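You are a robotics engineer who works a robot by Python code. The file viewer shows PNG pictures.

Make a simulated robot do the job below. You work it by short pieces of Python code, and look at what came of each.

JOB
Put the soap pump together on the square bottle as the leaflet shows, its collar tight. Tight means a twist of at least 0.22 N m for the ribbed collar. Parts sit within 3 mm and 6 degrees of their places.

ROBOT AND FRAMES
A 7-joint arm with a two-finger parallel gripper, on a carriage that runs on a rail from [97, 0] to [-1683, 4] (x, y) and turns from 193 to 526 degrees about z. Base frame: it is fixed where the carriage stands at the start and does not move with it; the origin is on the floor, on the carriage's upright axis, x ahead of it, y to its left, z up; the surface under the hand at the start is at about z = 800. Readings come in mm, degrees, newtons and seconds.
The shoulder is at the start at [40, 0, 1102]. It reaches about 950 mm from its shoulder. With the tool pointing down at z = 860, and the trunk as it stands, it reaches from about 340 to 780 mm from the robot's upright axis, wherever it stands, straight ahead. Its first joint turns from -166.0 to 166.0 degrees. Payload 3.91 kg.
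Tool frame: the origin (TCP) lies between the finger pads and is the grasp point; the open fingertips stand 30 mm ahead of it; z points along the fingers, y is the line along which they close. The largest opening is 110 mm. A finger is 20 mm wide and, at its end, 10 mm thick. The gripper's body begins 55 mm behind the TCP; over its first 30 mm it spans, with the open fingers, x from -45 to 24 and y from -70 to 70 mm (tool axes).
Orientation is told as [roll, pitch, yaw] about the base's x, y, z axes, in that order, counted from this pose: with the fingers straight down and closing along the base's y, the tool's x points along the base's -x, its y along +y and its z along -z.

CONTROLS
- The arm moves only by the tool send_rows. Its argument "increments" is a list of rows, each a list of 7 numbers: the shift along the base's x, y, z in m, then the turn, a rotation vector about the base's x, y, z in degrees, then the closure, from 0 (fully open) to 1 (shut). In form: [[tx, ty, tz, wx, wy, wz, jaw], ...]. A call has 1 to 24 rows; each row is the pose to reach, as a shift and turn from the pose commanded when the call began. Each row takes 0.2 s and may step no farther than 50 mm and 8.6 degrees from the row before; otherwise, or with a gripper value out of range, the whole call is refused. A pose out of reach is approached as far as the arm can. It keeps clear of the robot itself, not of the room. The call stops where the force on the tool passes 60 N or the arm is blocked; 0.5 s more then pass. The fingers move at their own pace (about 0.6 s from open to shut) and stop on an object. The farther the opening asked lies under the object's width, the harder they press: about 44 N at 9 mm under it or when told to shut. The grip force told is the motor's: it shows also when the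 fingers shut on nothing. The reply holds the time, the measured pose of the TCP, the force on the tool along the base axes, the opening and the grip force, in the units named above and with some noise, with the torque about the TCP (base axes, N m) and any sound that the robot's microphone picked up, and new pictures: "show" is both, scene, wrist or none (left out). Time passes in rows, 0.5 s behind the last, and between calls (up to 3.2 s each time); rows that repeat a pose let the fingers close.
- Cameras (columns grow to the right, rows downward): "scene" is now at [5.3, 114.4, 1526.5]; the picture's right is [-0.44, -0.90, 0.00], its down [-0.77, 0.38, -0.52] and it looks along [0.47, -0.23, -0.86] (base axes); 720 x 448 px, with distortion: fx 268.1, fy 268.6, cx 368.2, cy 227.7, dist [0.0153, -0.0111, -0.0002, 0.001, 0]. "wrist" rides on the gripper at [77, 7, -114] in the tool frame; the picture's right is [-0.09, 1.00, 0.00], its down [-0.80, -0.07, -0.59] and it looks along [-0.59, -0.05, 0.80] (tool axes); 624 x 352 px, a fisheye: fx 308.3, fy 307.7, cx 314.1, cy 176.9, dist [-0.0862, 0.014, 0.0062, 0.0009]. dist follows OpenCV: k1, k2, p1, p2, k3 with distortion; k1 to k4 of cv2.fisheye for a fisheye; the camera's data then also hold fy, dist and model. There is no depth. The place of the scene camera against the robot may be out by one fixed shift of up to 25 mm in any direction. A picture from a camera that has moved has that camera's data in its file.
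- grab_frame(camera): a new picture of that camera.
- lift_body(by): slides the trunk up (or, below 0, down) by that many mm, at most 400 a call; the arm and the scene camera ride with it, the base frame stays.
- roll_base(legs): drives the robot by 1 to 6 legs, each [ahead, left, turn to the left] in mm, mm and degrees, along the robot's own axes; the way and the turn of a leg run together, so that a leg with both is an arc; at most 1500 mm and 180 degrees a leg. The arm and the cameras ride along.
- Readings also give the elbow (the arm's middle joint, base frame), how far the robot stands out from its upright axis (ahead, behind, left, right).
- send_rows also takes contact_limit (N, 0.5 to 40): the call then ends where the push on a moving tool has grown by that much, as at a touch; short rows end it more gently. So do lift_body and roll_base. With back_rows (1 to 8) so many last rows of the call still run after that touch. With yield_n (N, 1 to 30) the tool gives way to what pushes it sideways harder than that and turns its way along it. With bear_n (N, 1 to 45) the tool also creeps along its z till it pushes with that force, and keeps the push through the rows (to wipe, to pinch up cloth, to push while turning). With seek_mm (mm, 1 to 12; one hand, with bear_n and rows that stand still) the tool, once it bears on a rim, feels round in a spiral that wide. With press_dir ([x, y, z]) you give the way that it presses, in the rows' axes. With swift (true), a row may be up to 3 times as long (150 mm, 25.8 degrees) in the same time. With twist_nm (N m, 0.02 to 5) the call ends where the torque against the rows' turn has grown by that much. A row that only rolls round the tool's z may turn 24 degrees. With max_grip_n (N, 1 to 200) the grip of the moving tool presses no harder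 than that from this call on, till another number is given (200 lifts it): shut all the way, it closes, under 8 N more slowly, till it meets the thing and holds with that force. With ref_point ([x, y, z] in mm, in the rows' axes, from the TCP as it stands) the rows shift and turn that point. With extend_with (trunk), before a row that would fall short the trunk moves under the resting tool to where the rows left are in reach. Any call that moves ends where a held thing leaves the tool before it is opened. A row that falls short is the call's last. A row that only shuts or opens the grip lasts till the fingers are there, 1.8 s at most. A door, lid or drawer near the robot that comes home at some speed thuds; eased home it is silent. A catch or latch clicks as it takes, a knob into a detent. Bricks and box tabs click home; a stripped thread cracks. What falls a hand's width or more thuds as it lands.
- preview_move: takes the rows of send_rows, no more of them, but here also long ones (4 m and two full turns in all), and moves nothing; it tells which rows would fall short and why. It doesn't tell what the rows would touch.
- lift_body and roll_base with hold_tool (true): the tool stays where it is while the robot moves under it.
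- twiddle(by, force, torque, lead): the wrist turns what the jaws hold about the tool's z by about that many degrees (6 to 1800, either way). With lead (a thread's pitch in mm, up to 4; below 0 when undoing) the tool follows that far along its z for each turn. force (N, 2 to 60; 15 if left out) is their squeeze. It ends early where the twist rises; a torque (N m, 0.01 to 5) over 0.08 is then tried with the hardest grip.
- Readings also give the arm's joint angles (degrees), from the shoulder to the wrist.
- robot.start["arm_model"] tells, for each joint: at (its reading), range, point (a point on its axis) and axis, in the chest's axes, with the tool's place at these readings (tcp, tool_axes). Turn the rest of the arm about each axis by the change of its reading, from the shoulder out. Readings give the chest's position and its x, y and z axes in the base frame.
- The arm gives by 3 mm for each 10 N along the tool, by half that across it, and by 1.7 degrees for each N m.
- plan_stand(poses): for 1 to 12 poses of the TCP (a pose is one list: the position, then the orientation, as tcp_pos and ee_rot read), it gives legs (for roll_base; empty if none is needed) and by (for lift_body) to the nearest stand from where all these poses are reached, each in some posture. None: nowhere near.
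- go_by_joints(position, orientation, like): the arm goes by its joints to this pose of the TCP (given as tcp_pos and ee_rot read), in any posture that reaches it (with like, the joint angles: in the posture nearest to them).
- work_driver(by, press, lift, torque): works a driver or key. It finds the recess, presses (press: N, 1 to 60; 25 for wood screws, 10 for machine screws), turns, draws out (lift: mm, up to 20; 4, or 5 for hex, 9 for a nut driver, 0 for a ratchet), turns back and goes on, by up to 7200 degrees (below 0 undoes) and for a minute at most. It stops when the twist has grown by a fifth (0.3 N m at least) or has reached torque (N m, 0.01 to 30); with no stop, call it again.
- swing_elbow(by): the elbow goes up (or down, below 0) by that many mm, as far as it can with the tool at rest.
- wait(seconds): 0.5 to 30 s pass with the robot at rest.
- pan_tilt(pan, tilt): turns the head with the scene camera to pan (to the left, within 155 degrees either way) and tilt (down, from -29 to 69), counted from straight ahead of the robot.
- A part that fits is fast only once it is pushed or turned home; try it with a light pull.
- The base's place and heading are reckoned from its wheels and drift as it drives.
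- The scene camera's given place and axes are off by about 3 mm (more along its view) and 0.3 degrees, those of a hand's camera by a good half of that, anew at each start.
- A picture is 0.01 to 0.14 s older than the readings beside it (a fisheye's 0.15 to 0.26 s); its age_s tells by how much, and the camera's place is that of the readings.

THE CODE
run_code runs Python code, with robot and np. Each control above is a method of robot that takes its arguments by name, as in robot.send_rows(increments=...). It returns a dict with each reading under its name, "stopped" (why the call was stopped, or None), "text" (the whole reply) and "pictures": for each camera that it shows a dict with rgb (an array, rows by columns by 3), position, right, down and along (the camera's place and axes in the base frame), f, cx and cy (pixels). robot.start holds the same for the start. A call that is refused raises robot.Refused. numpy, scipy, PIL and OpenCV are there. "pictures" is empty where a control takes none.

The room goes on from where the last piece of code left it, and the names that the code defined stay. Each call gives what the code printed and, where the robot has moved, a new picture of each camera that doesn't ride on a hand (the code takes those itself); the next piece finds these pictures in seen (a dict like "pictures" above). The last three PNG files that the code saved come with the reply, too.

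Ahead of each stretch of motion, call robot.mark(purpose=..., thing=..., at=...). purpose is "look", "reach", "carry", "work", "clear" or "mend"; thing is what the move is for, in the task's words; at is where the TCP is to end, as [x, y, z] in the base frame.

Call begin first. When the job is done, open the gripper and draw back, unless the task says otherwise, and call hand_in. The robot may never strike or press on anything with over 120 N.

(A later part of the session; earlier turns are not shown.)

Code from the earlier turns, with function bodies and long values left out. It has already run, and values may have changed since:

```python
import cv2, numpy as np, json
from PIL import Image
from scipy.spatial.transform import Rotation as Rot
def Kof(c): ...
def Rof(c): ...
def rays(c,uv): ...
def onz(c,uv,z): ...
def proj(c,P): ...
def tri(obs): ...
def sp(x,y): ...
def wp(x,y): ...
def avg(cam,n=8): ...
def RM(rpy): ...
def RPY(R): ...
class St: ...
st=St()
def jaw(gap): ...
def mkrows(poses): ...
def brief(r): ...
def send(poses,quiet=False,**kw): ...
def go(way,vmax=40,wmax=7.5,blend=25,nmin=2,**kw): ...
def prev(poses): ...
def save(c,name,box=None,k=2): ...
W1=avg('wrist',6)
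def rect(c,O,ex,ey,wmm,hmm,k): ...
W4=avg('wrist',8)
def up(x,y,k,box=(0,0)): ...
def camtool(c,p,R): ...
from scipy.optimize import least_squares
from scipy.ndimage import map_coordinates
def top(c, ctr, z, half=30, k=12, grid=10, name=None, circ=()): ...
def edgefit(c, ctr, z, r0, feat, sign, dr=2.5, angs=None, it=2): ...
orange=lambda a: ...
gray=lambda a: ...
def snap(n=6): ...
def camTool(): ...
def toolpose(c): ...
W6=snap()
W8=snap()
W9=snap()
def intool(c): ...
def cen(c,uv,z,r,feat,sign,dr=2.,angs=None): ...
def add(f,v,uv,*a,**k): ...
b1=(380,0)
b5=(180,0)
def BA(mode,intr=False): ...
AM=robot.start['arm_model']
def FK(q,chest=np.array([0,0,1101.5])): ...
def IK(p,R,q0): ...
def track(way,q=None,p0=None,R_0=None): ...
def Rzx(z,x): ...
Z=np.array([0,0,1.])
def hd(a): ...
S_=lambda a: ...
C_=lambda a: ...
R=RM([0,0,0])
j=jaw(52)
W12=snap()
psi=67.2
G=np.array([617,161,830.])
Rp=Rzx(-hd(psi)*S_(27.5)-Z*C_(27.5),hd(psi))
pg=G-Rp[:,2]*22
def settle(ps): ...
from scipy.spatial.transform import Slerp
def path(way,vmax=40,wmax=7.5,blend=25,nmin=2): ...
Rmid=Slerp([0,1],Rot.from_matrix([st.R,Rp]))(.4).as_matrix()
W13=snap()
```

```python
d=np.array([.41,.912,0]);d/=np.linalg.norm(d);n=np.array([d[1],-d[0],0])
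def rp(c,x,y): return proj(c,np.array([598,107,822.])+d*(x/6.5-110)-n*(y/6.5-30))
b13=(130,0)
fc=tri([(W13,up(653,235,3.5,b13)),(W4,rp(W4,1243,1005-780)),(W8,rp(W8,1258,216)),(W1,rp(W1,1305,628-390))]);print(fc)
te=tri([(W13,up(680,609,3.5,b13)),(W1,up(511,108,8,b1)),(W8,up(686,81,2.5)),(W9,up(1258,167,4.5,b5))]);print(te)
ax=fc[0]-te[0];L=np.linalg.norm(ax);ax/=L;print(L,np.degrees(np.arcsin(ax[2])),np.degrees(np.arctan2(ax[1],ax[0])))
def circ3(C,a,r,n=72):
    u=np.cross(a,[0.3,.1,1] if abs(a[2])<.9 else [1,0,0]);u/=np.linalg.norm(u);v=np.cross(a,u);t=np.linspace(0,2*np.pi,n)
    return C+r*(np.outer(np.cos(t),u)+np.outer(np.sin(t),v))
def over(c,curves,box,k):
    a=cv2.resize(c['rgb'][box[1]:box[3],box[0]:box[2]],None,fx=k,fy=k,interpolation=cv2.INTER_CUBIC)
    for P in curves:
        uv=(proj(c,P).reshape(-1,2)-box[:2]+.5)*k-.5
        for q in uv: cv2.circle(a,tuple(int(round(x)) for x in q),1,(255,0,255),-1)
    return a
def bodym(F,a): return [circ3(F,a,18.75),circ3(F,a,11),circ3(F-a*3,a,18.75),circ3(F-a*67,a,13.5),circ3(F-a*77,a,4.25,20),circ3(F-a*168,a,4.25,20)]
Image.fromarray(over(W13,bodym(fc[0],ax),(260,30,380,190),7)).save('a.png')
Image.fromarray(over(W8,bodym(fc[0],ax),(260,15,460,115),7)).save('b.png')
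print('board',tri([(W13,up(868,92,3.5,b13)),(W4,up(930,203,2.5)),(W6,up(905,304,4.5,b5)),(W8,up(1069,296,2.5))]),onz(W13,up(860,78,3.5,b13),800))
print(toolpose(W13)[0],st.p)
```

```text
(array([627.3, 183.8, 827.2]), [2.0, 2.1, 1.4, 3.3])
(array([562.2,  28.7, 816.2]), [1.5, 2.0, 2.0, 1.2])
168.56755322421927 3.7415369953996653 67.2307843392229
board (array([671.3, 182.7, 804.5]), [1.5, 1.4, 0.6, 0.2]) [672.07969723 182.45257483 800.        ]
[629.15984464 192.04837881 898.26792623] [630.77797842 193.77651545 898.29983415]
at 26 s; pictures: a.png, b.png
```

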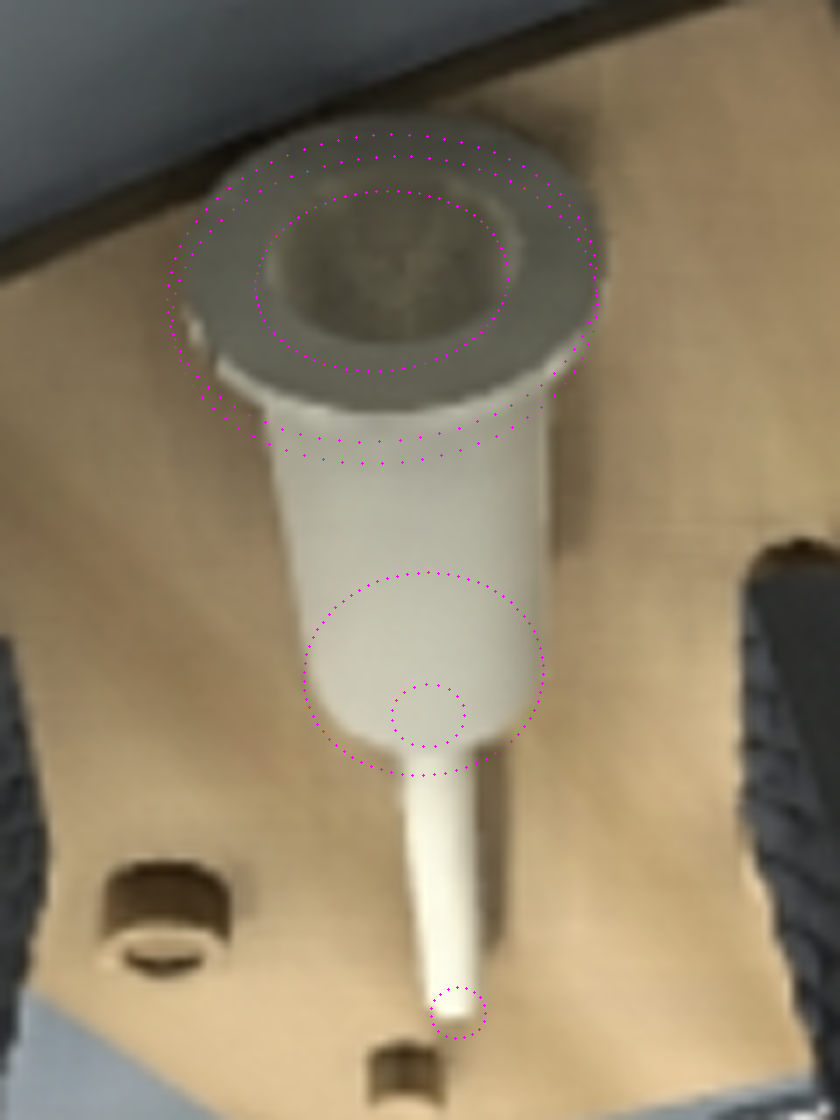

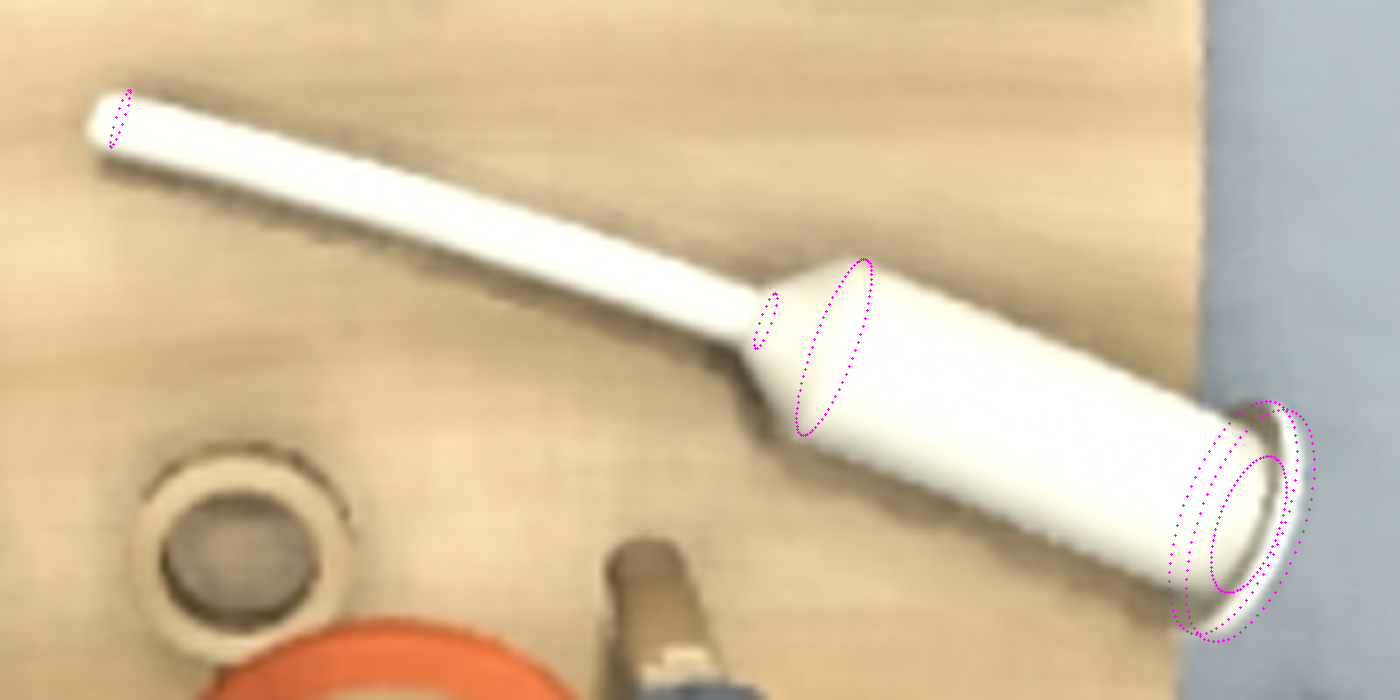

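```python
F=onz(W13,up(653,235,3.5,b13),824.8); ax=hd(67.2)*C_(4.2)+Z*S_(4.2); print(F)
p13,R13=toolpose(W13); G=F-ax*23.5
Rp=Rzx(-hd(67.2)*S_(27.5)-Z*C_(27.5),hd(67.2))
corr=(st.p-p13)*.5+(np.array(st.last['tcp_pos'])-p13)*.25
pg=G-Rp[:,2]*21+corr; print(G,pg,corr)
go([(pg,Rp,jaw(46))],vmax=16,contact_limit=5)
W14=snap(); save(W14,'a.png',(180,0,480,230),4.5)
p14,R14=toolpose(W14); print(p14, 'flange in tool',R14.T@(onz(W14,proj(W14,F),824.8)-p14))
Image.fromarray(over(W14,bodym(F,ax),(230,10,410,220),5)).save('b.png')
```

```text
[628.47403457 182.89767719 824.8       ]
[619.39187431 161.29207171 823.07890237] [623.86861052 171.833095   841.40510227] [ 0.71910573  1.60197362 -0.30102759]
{'stopped': None, 'time_s': 29.8, 'tcp_pos': [623.7, 172.8, 842.0], 'ee_rot': [0.2, -27.8, -112.7], 'force': [-0.1, 0.6, 0.5], 'ft_torque': [0.04, 0.01, -0.02], 'finger_gap': 48.3, 'grip_force': 0.0, 'joint angles': [-29.8, 67.9, -14.2, 60.8, -6.7, 72.0, 137.8]}
   ["joints allow a turn about the tool's z of: [60.0, -330.0]"]
[621.22456037 171.46407077 841.64625784] flange in tool [19.66141735  2.2698466   8.68073148]
at 30 s; pictures: scene, a.png, b.png
```

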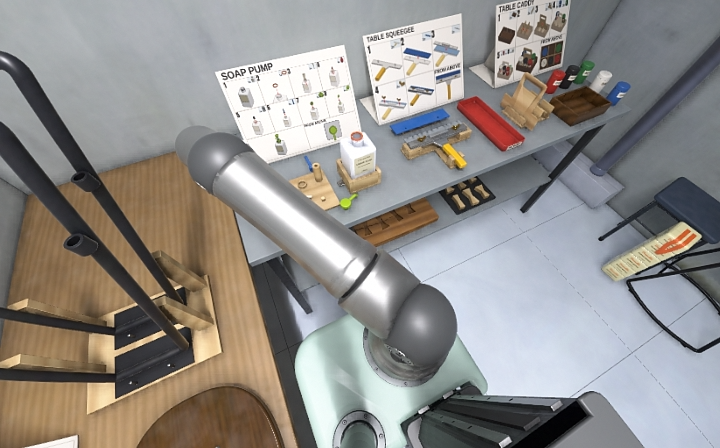

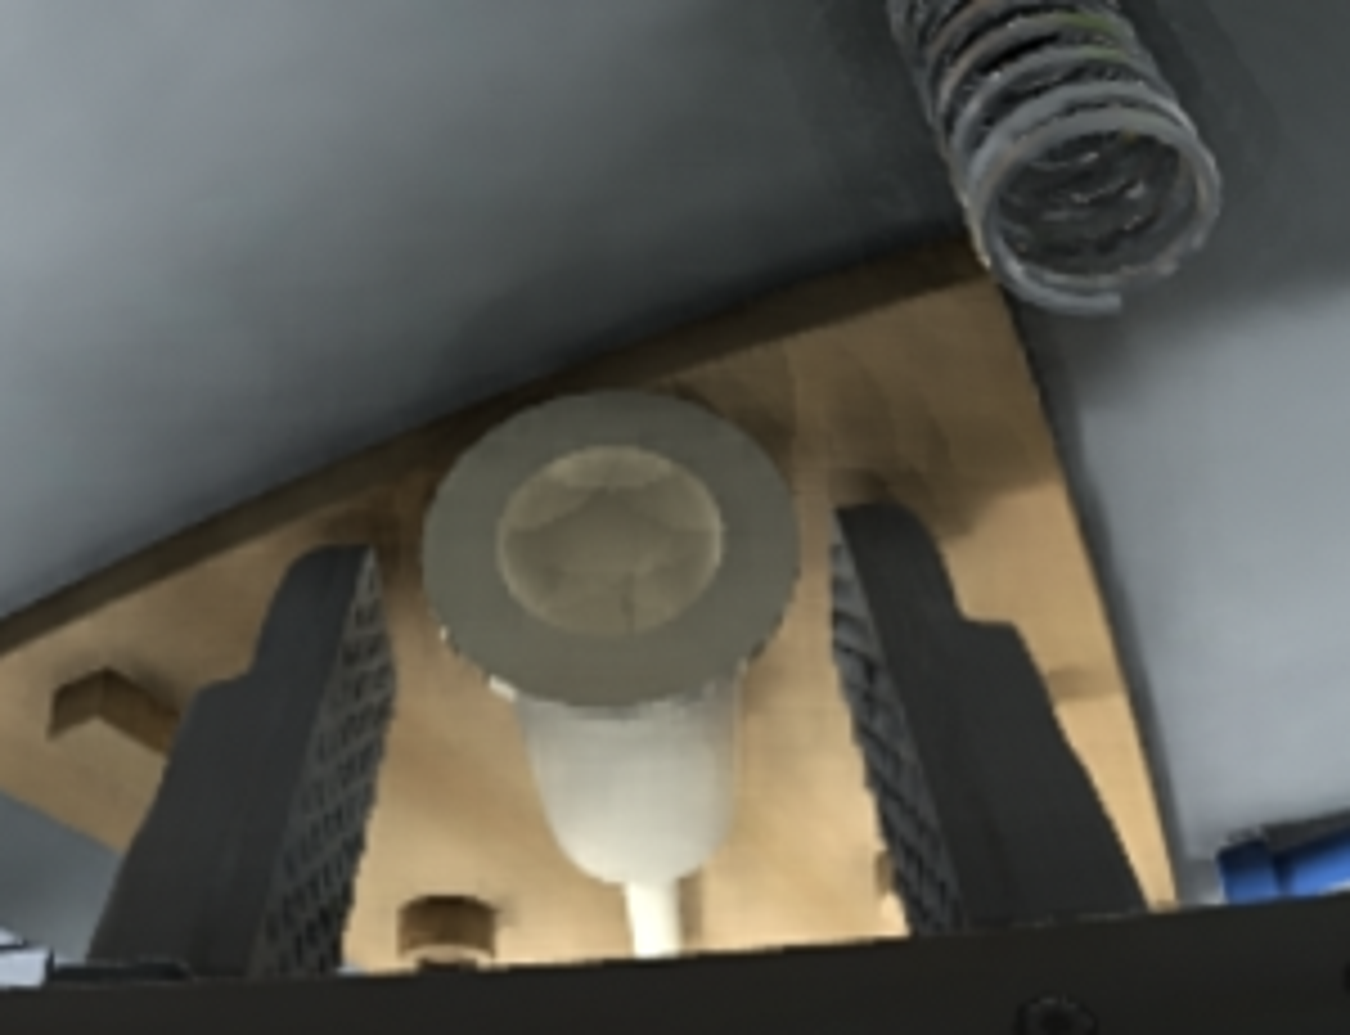

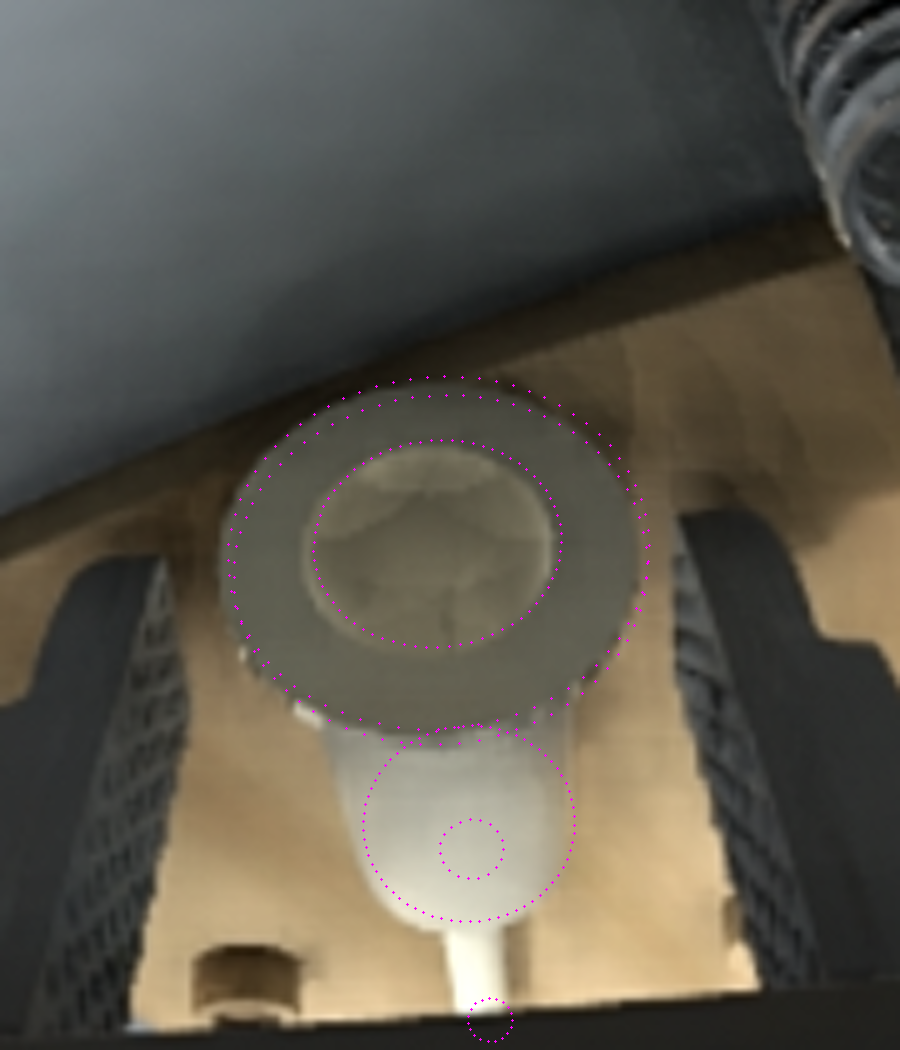

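```python
p=st.p+Rp@np.array([-2.2,1.2,1.])
send([(p,Rp,jaw(42)),(p,Rp,0.9)],max_grip_n=20)
W15=snap(); save(W15,'a.png',(180,0,480,230),4.5)
```

```text
{'stopped': None, 'time_s': 31.4, 'tcp_pos': [623.9, 169.4, 841.1], 'ee_rot': [0.4, -27.6, -112.7], 'force': [-0.3, 0.2, -1.0], 'ft_torque': [-0.02, 0.03, 0.04], 'finger_gap': 26.1, 'grip_force': 17.3, 'joint angles': [-29.6, 67.7, -14.3, 61.1, -6.8, 71.7, 137.6]}
   ["joints allow a turn about the tool's z of: [60.0, -330.0]"]
at 31 s; pictures: scene, a.png
```

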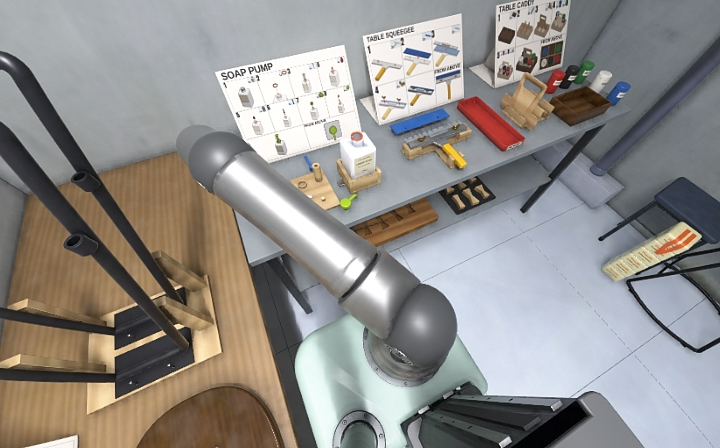

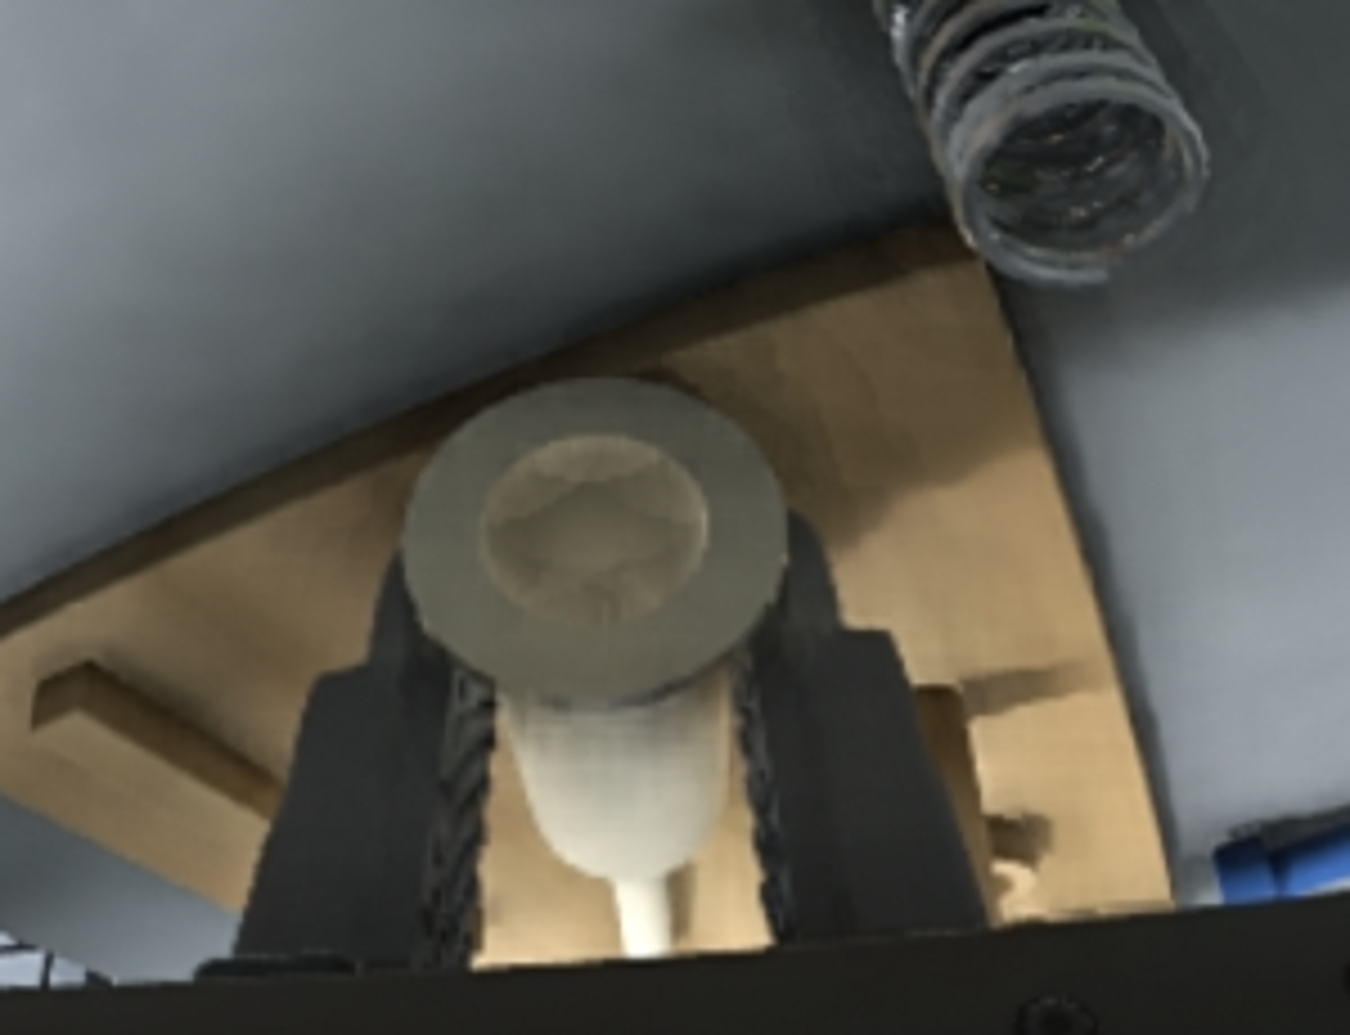

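```python
def silh(cam,P0,a,r,ss):
    v=P0-cam; v=v-a*(v@a); D=np.linalg.norm(v); e=v/D; f=np.cross(a,e); k=r/D
    return [np.array([P0+a*s+r*(-k*e+sg*np.sqrt(1-k*k)*f) for s in ss]) for sg in(1,-1)]
def arc(C,a,r,u,angs):
    u=np.array(u,float);u=u-a*(u@a);u/=np.linalg.norm(u);v=np.cross(a,u);t=np.radians(np.array(angs,float))
    return C+r*(np.outer(np.cos(t),u)+np.outer(np.sin(t),v))
def fitcurves(c,fun,x0,prior=None,srch=(3,2,1.5),feat=None):
    img=c['rgb'].astype(float); ch=[img[...,i] for i in range(3)] if feat is None else [feat(img)]
    x=np.array(x0,float)
    for w_ in srch:
        T=[];N=[];OK=[]
        for P in fun(x):
            uv=proj(c,P).reshape(-1,2);tg=np.gradient(uv,axis=0);tg/=np.linalg.norm(tg,axis=1)[:,None];nn=np.c_[-tg[:,1],tg[:,0]]
            ts=np.arange(-w_,w_+.01,.1)
            for q,m in zip(uv,nn):
                S=q+ts[:,None]*m
                g=np.sqrt(sum(np.gradient(map_coordinates(h[max(0,int(q[1])-9):int(q[1])+10,max(0,int(q[0])-9):int(q[0])+10],[S[:,1]-max(0,int(q[1])-9),S[:,0]-max(0,int(q[0])-9)],order=3,mode='nearest'))**2 for h in ch))
                i=np.argmax(g);T.append(S[i]);N.append(m);OK.append(0<i<len(ts)-1)
        T=np.array(T);N=np.array(N);OK=np.array(OK)
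        def res(x):
            uv=np.vstack([proj(c,P).reshape(-1,2) for P in fun(x)]);e=((uv-T)*N).sum(1)[OK]
            return e if prior is None else np.r_[e,(x-np.array(x0))/np.array(prior)]
        s=least_squares(res,x,loss='soft_l1',f_scale=.3);x=s.x
    return x,round(float(np.median(np.abs(s.fun))),2),int(OK.sum()),len(OK)
def bax(x): return np.array([C_(x[3])*C_(x[4]),S_(x[4]),-S_(x[3])*C_(x[4])])
def bodycurves(x,cam):
    F=x[:3];a=bax(x);u=[0,0,-1]
    return [arc(F,a,18.9,u,range(0,360,8)),arc(F,a,x[5],u,range(0,360,12))]+silh(cam,F,a,x[6],np.linspace(-38,-64,12))+[arc(F-a*x[7],a,x[6],u,range(-70,71,7))]+silh(cam,F,a,4.25,np.linspace(-112,-145,10))
def fitbody(c,x0):
    ct=intool(c);f=lambda x:bodycurves(x,ct['position'])
    x,*q=fitcurves(ct,f,x0,prior=[9,9,9,9,9,9,2,3]);print(x.round(2),q)
    return x,over(ct,f(x),(250,70,380,220),7)
xb,im=fitbody(W15,[21.5,0,7.5,31.7,0,11,13.6,67]);Image.fromarray(im).save('a.png')
NECK=np.array([585.3,-152,980.])
def Rup(a_tool,psi):
    # tool orientation that stands a_tool upright, tool z heading psi
    a=np.array(a_tool)/np.linalg.norm(a_tool);e=np.array([0,0,1.])-a*a[2];e/=np.linalg.norm(e)
    return np.c_[hd(psi),np.cross(Z,hd(psi)),Z]@np.c_[e,np.cross(a,e),a].T
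Rf=Rup(bax(xb),62);pf=np.array([584.5,-150,982.5+170+15])-Rf@xb[:3]
Rm_=Slerp([0,1],Rot.from_matrix([st.R,Rf]))(.62).as_matrix()
way=[(st.p+[0,2,55],None,None),((600,40,1135),Rm_,None),(pf,Rf,None)]
for p,R,j in path(way): print(p.round(),(p+R@(xb[:3]-bax(xb)*170)).round())
prev(path(way))
```

```text
[20.9  -0.09  7.18 31.25  0.54 11.2  13.79 66.18] [0.19, 134, 140]
[624. 170. 858.] [563.  28. 830.]
[624. 169. 891.] [562.  27. 864.]
[621. 155. 926.] [561.  17. 881.]
[618. 137. 959.] [560.   6. 895.]
[614. 118. 993.] [560.  -4. 911.]
[ 611.  100. 1026.] [561. -11. 927.]
[ 608.   81. 1060.] [563. -17. 946.]
[ 604.   63. 1093.] [566. -21. 966.]
[ 601.   43. 1125.] [570. -25. 987.]
[ 597.   10. 1138.] [572. -43. 992.]
[ 592.  -29. 1141.] [575. -67. 990.]
[ 588.  -69. 1145.] [577. -92. 990.]
[ 583. -109. 1148.] [ 580. -116.  992.]
[ 579. -143. 1151.] [ 583. -136.  995.]
[ 577. -160. 1153.] [ 584. -147.  997.]
[ 577. -165. 1153.] [ 584. -150.  998.]
every row is in reach
at 31 s; pictures: scene, a.png
```

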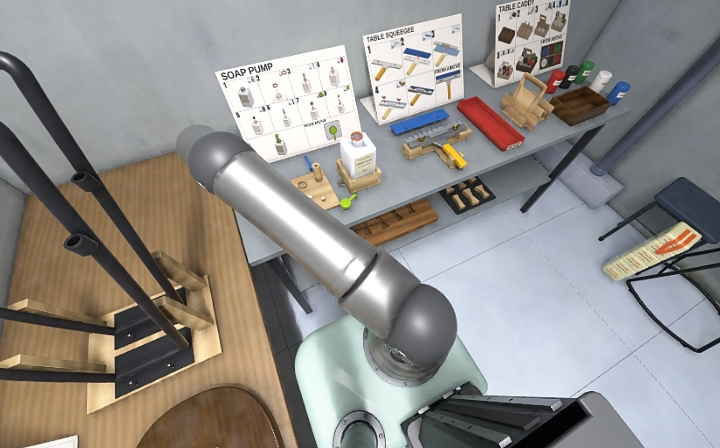

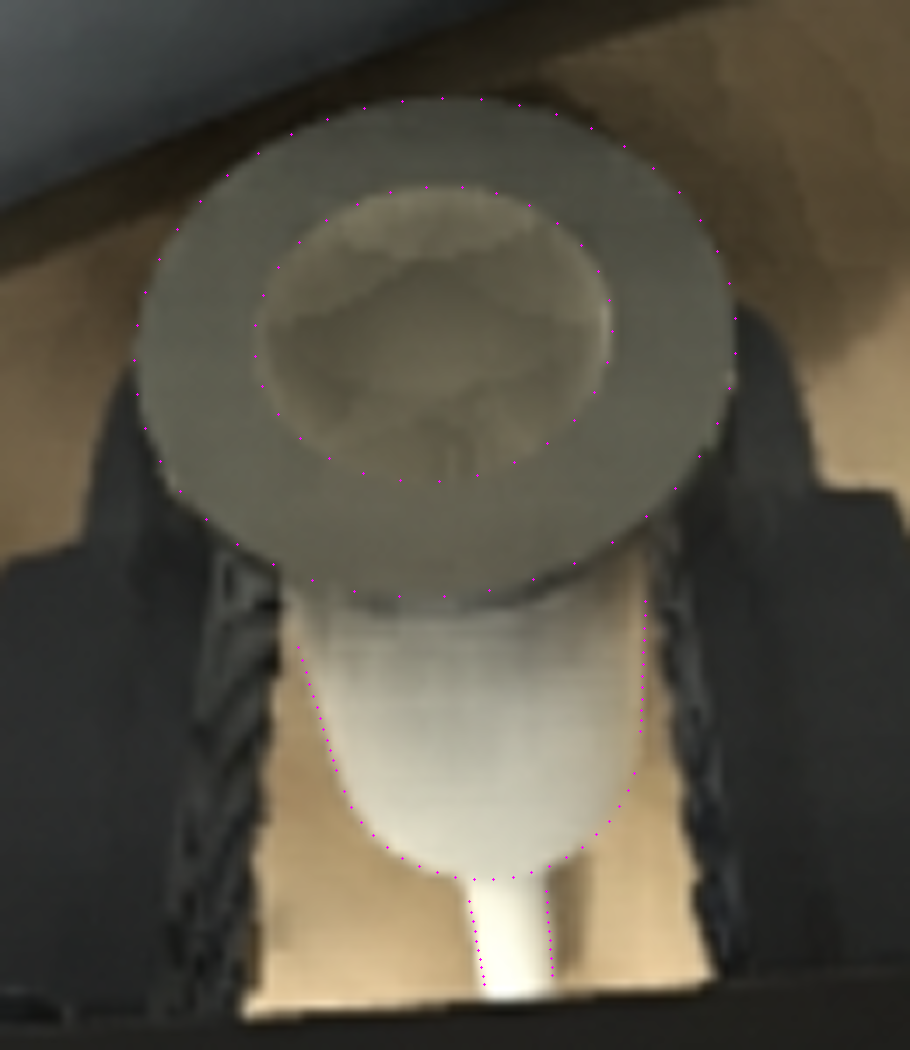

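```python
pf=np.array([584.5,-150,982.5+170+22])-Rf@xb[:3]
robot.mark(purpose='carry',thing='pump body',at=(pf-[0,0,155]).round().tolist())
go([(st.p+[0,2,55],None,None),((600,40,1155),Rm_,None),(pf,Rf,None)])
W16=snap(); xb2,im=fitbody(W16,xb); Image.fromarray(im).save('a.png')
S1=avg('scene',6); save(S1,'b.png',(310,50,430,190),8)
```

```text
{'stopped': None, 'time_s': 35.3, 'tcp_pos': [577.7, -164.2, 1160.0], 'ee_rot': [1.3, 58.4, -116.6], 'force': [0.7, 0.7, -0.5], 'ft_torque': [0.0, 0.0, -0.03], 'finger_gap': 26.1, 'grip_force': 17.3, 'joint angles': [35.9, 30.1, 1.4, 89.5, 58.6, 79.6, 60.7]}
   ["joints allow a turn about the tool's z of: [110.0, -310.0]"]
[21.08 -0.17  6.42 31.37  0.63 10.95 13.29 67.62] [0.14, 127, 140]
at 35 s; pictures: scene, a.png, b.png
```

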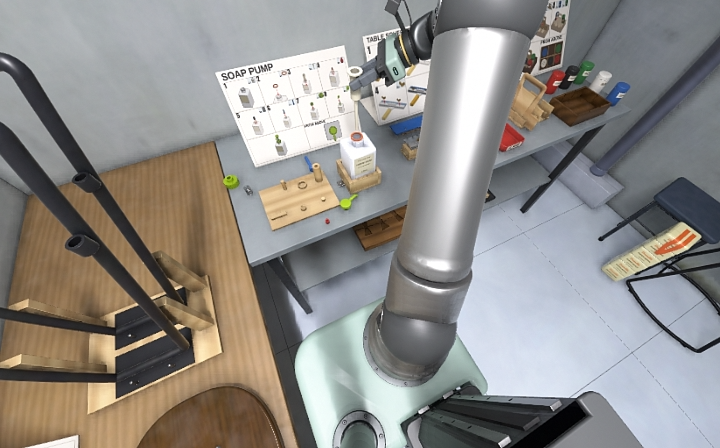

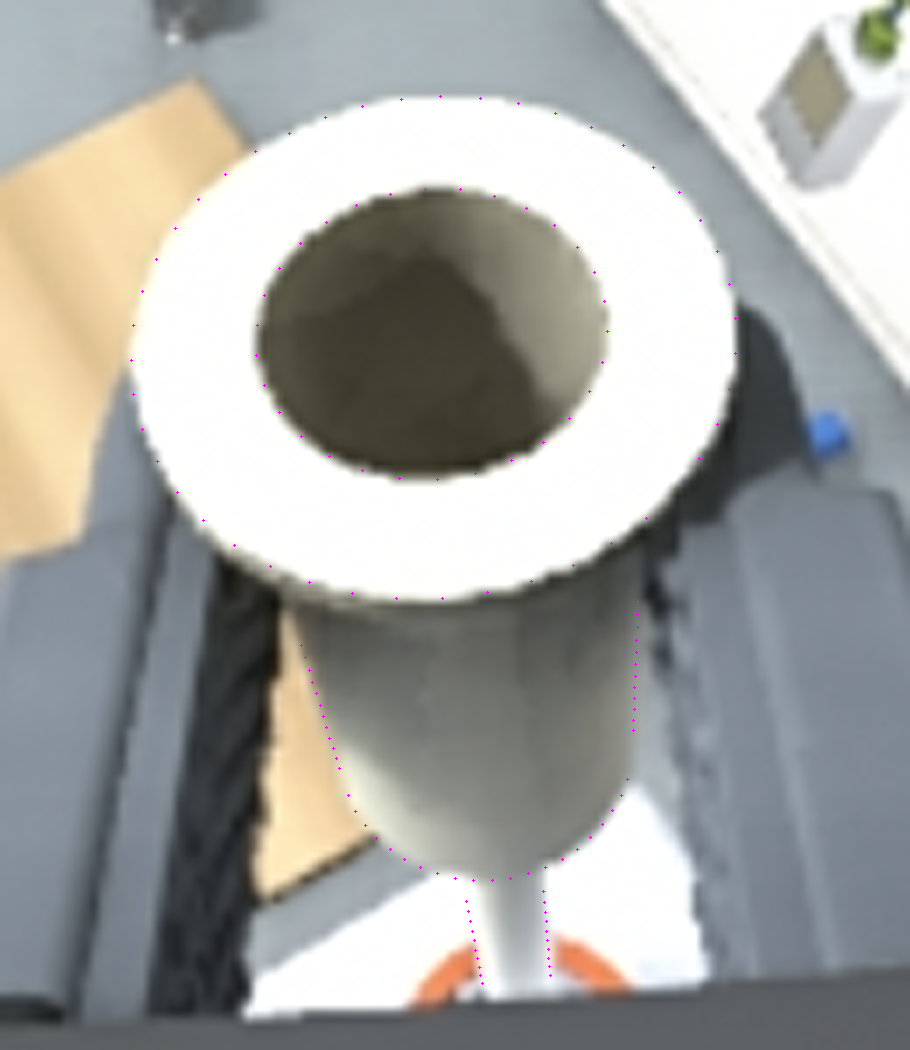

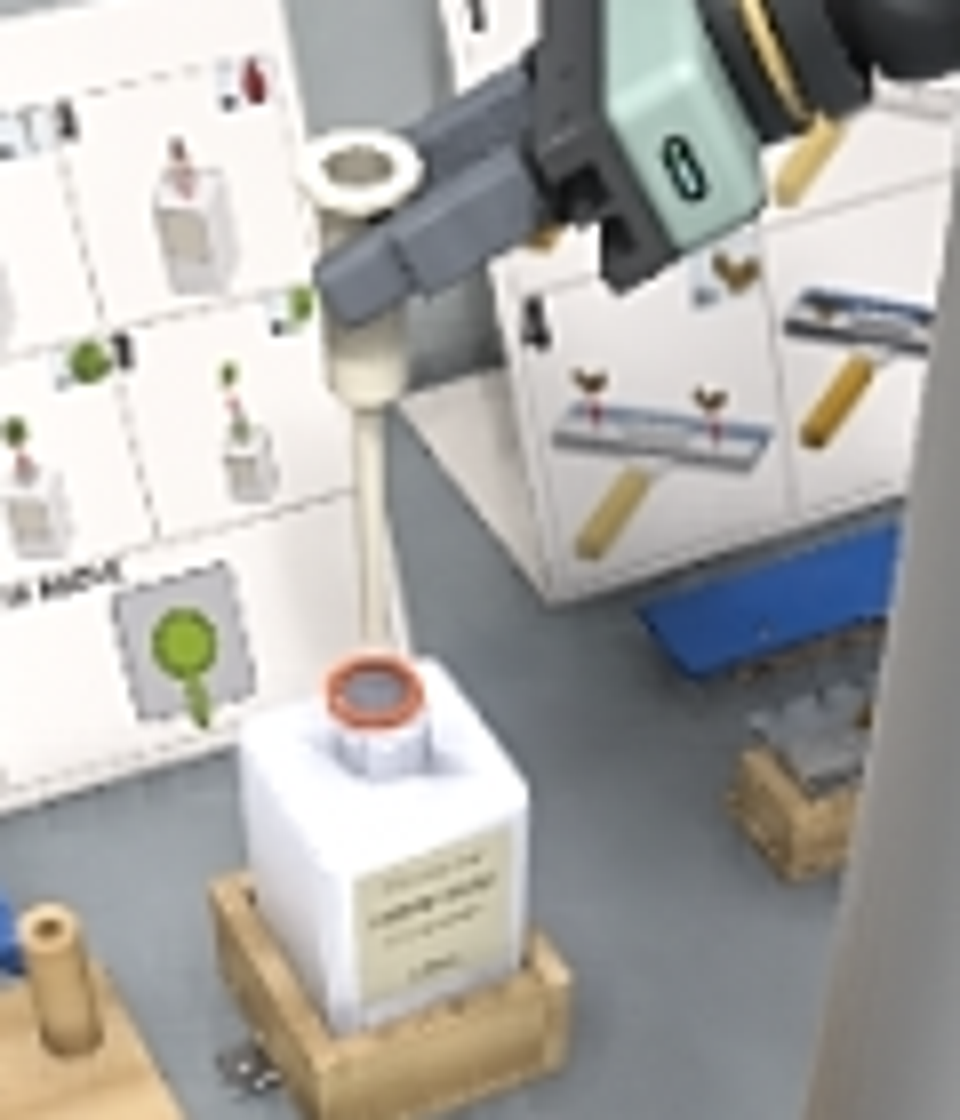

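```python
bb=(250,70)
print(onz(W16,[up(412,1005,7,bb),up(470,942,7,bb),up(570,940,7,bb),up(635,988,7,bb)],982.5).round(1))
p16,R16=toolpose(W16); print('flange',p16+R16@xb2[:3],'axis',R16@bax(xb2))
go([(st.p-[0,0,112],None,None)],vmax=24)
W17=snap(); xb3,im=fitbody(W17,xb2); Image.fromarray(im).save('a.png')
S2=avg('scene',6); save(S2,'b.png',(320,80,400,170),10)
p17,R17=toolpose(W17); print('flange',p17+R17@xb2[:3],'axis',R17@bax(xb2))
```

```text
[[ 574.4 -135.2  982.5]
 [ 586.5 -131.4  982.5]
 [ 599.1 -138.8  982.5]
 [ 603.4 -150.1  982.5]]
flange [ 584.02661848 -150.98708979 1173.65173504] axis [2.73542109e-04 3.70861308e-03 9.99993086e-01]
{'stopped': None, 'time_s': 37.2, 'tcp_pos': [577.1, -164.4, 1048.6], 'ee_rot': [1.4, 58.4, -116.6], 'force': [0.8, 0.2, 0.2], 'ft_torque': [0.01, -0.04, -0.03], 'finger_gap': 26.1, 'grip_force': 16.8, 'joint angles': [36.4, 38.6, 2.1, 94.8, 61.0, 72.4, 48.6]}
   ["joints allow a turn about the tool's z of: [130.0, -300.0]"]
[20.67 -0.2   7.14 31.65  0.35 11.07 13.88 67.3 ] [0.18, 125, 140]
flange [ 584.09324315 -150.0029677  1063.12659508] axis [0.00141075 0.00502739 0.99998637]
at 37 s; pictures: scene, a.png, b.png
```

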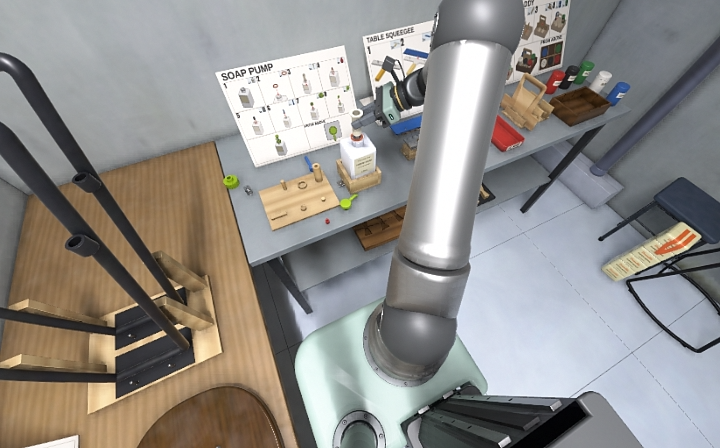

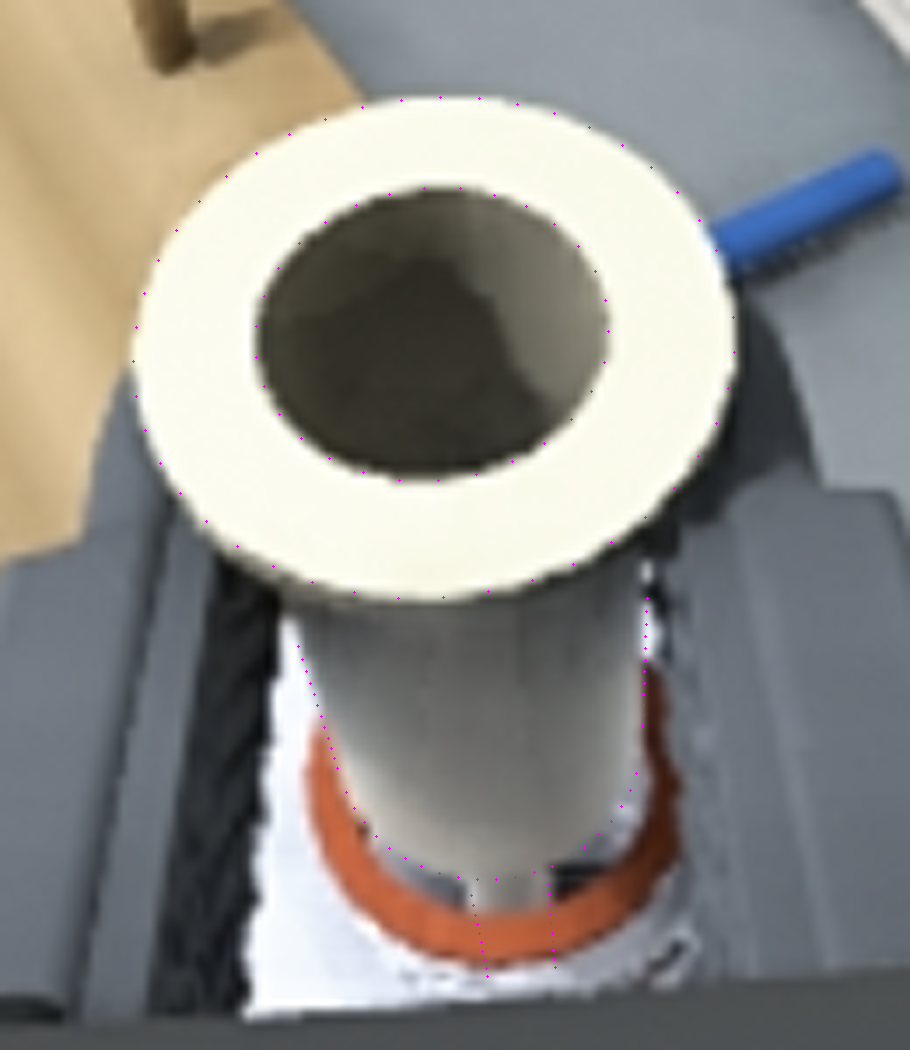

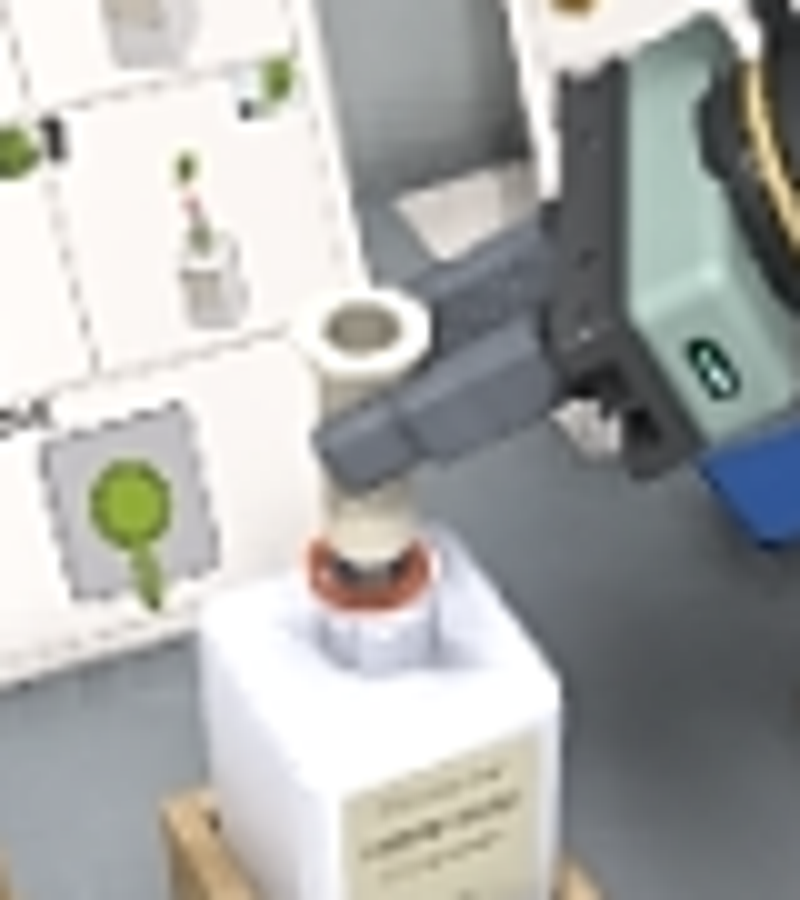

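```python
xb=(xb2+xb3+xb)/3; print(xb.round(2))
def gask(c,x0,z=982.5,a1=(-95,75),a2=(-55,50)):
    f=lambda x:[arc(np.array([x[0],x[1],z]),Z,18.85,-hd(62),range(a1[0],a1[1],4)),arc(np.array([x[0],x[1],z]),Z,14,-hd(62),range(a2[0],a2[1],4))]
    x,*q=fitcurves(c,f,x0,feat=orange);return x,q,f(x)
for z in(981.5,982.5,983.5):
    g,q,cv=gask(W17,[584.3,-149.3],z);print(z,g.round(2),q)
g,q,cv=gask(W17,[584.3,-149.3])
low=p17+R17@(xb[:3]-bax(xb)*xb[7]);print('barrel low',low)
Image.fromarray(over(W17,cv+[circ3(np.array([low[0],low[1],982.5]),Z,13.7)],(280,150,360,220),14)).save('a.png')
```

```text
[20.88 -0.15  6.91 31.42  0.51 11.07 13.65 67.03]
981.5 [ 585.63 -149.12] [0.11, 68, 70]
982.5 [ 585.53 -149.39] [0.18, 68, 70]
983.5 [ 585.42 -149.67] [0.18, 68, 70]
barrel low [ 584.32350549 -150.08258645  995.67075838]
at 37 s; pictures: a.png
```

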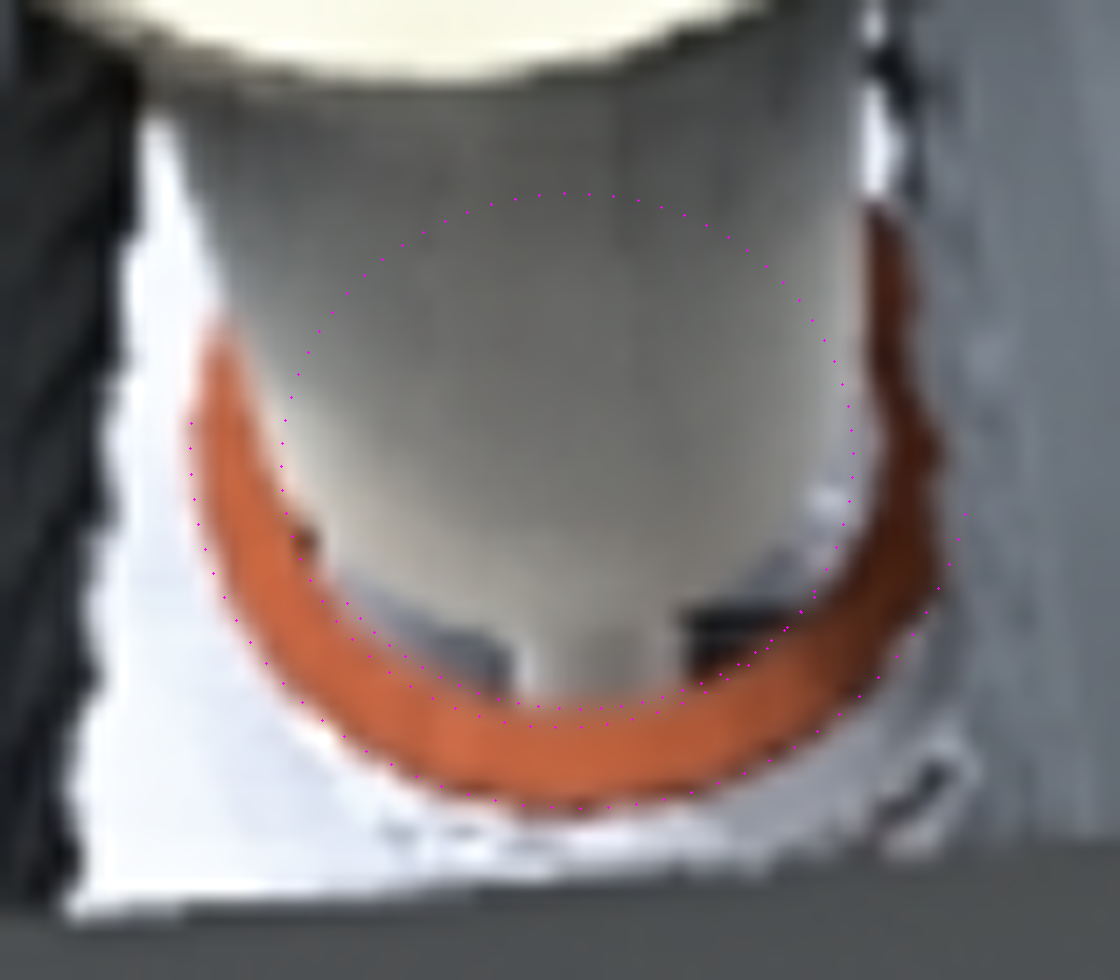

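```python
p0=st.p.copy();R=st.R
rows=[(p0+d_,R,st.j) for d_ in ([.8,.5,-3],[1.1,.7,-6],[1.1,.7,-9],[1.1,.7,-11.5],[1.1,.7,-13],[1.1,.6,-13.8],[1.5,-.3,-14.3],[2,-1.2,-14.8],[2.1,-1.4,-16],[2.1,-1.4,-18],[2.1,-1.4,-20])]
send(rows,contact_limit=3)
W18=snap(); xb4,im=fitbody(W18,xb); Image.fromarray(im).save('a.png')
S3=avg('scene',6); save(S3,'b.png',(320,80,400,170),10)
p18,R18=toolpose(W18); print('barrel low',p18+R18@(xb[:3]-bax(xb)*xb[7]), gask(W18,[586,-151])[:2])
```

```text
{'stopped': None, 'time_s': 39.7, 'tcp_pos': [579.4, -165.1, 1028.2], 'ee_rot': [1.4, 58.4, -116.6], 'force': [-0.6, -1.1, -0.3], 'ft_torque': [0.0, 0.02, 0.03], 'finger_gap': 26.1, 'grip_force': 17.0, 'joint angles': [36.6, 40.7, 2.2, 94.6, 61.4, 71.4, 46.8]}
   ["joints allow a turn about the tool's z of: [130.0, -300.0]"]
[20.59 -0.21  7.16 31.69  0.81 11.08 14.06 60.68] [0.16, 126, 140]
barrel low [ 585.67916697 -151.25911418  975.59505585] (array([ 585.62187478, -151.33515166]), [0.2, 69, 70])
at 40 s; pictures: scene, a.png, b.png
```

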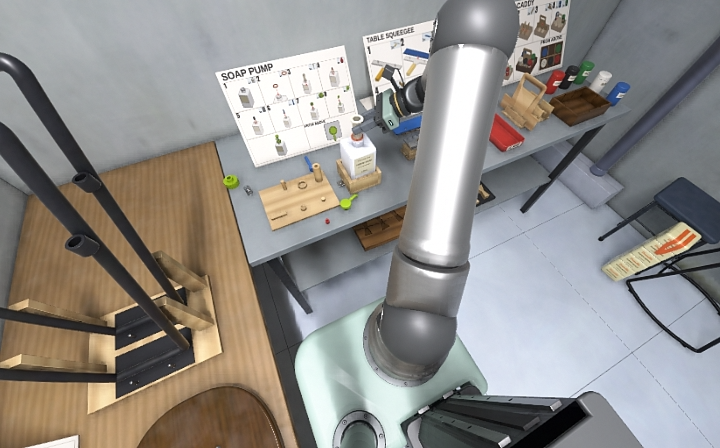

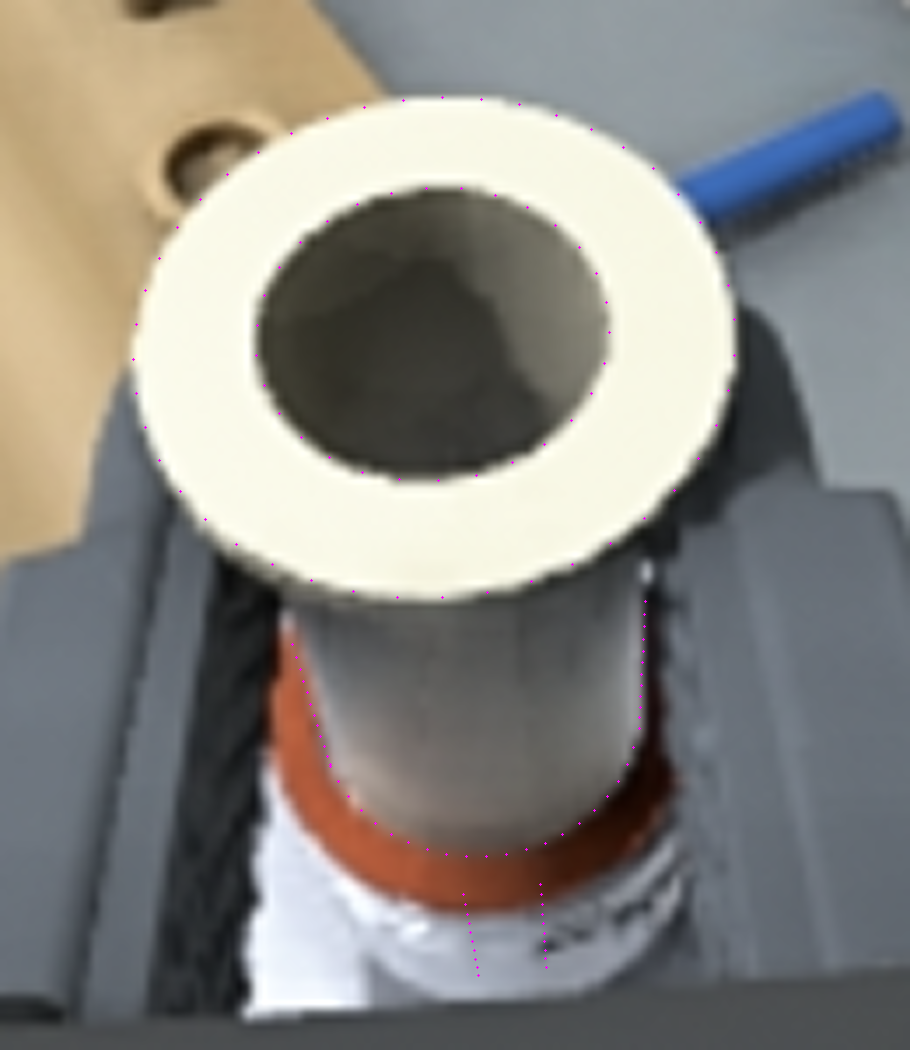

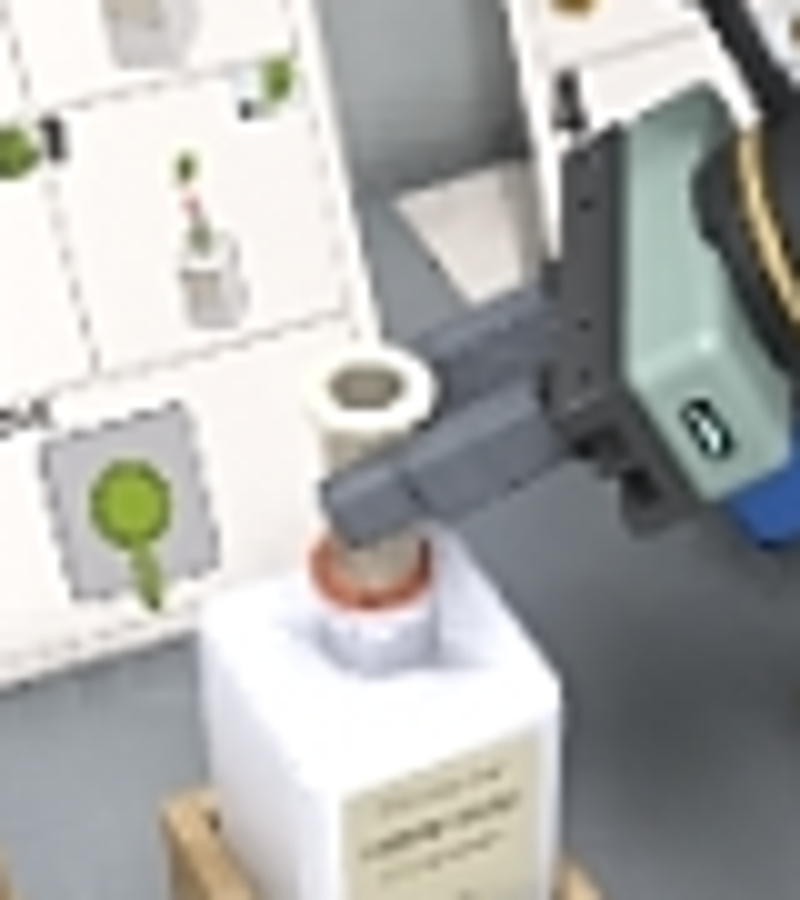

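```python
p0=st.p.copy()
r=send([(p0+[0,-.3,-z],R,st.j) for z in (3,7.5,12,16,18.5,19.5)],contact_limit=4)
if not r['stopped']:
    robot.mark(purpose='clear',thing='pump body',at=(st.p-R[:,2]*45).round().tolist())
    send([(st.p,R,jaw(50))])
W19=snap(); save(W19,'a.png',(230,50,400,220),6)
S4=avg('scene',6); save(S4,'b.png',(320,80,400,170),10)
```

```text
{'stopped': None, 'time_s': 41.3, 'tcp_pos': [579.6, -167.3, 1008.3], 'ee_rot': [1.4, 58.4, -116.6], 'force': [0.6, -1.3, -0.4], 'ft_torque': [0.01, -0.01, -0.02], 'finger_gap': 26.1, 'grip_force': 16.5, 'joint angles': [36.7, 42.8, 2.4, 94.5, 61.8, 70.4, 45.0]}
   ["joints allow a turn about the tool's z of: [130.0, -300.0]"]
{'stopped': None, 'time_s': 41.8, 'tcp_pos': [579.5, -167.3, 1008.3], 'ee_rot': [1.4, 58.4, -116.6], 'force': [0.5, 0.7, -0.1], 'ft_torque': [0.0, 0.05, 0.02], 'finger_gap': 50.1, 'grip_force': 0.1, 'joint angles': [36.7, 42.8, 2.4, 94.5, 61.8, 70.4, 45.0]}
   ['mean force: [-0.16, 0.27, -0.42]', "joints allow a turn about the tool's z of: [130.0, -300.0]"]
at 42 s; pictures: scene, a.png, b.png
```

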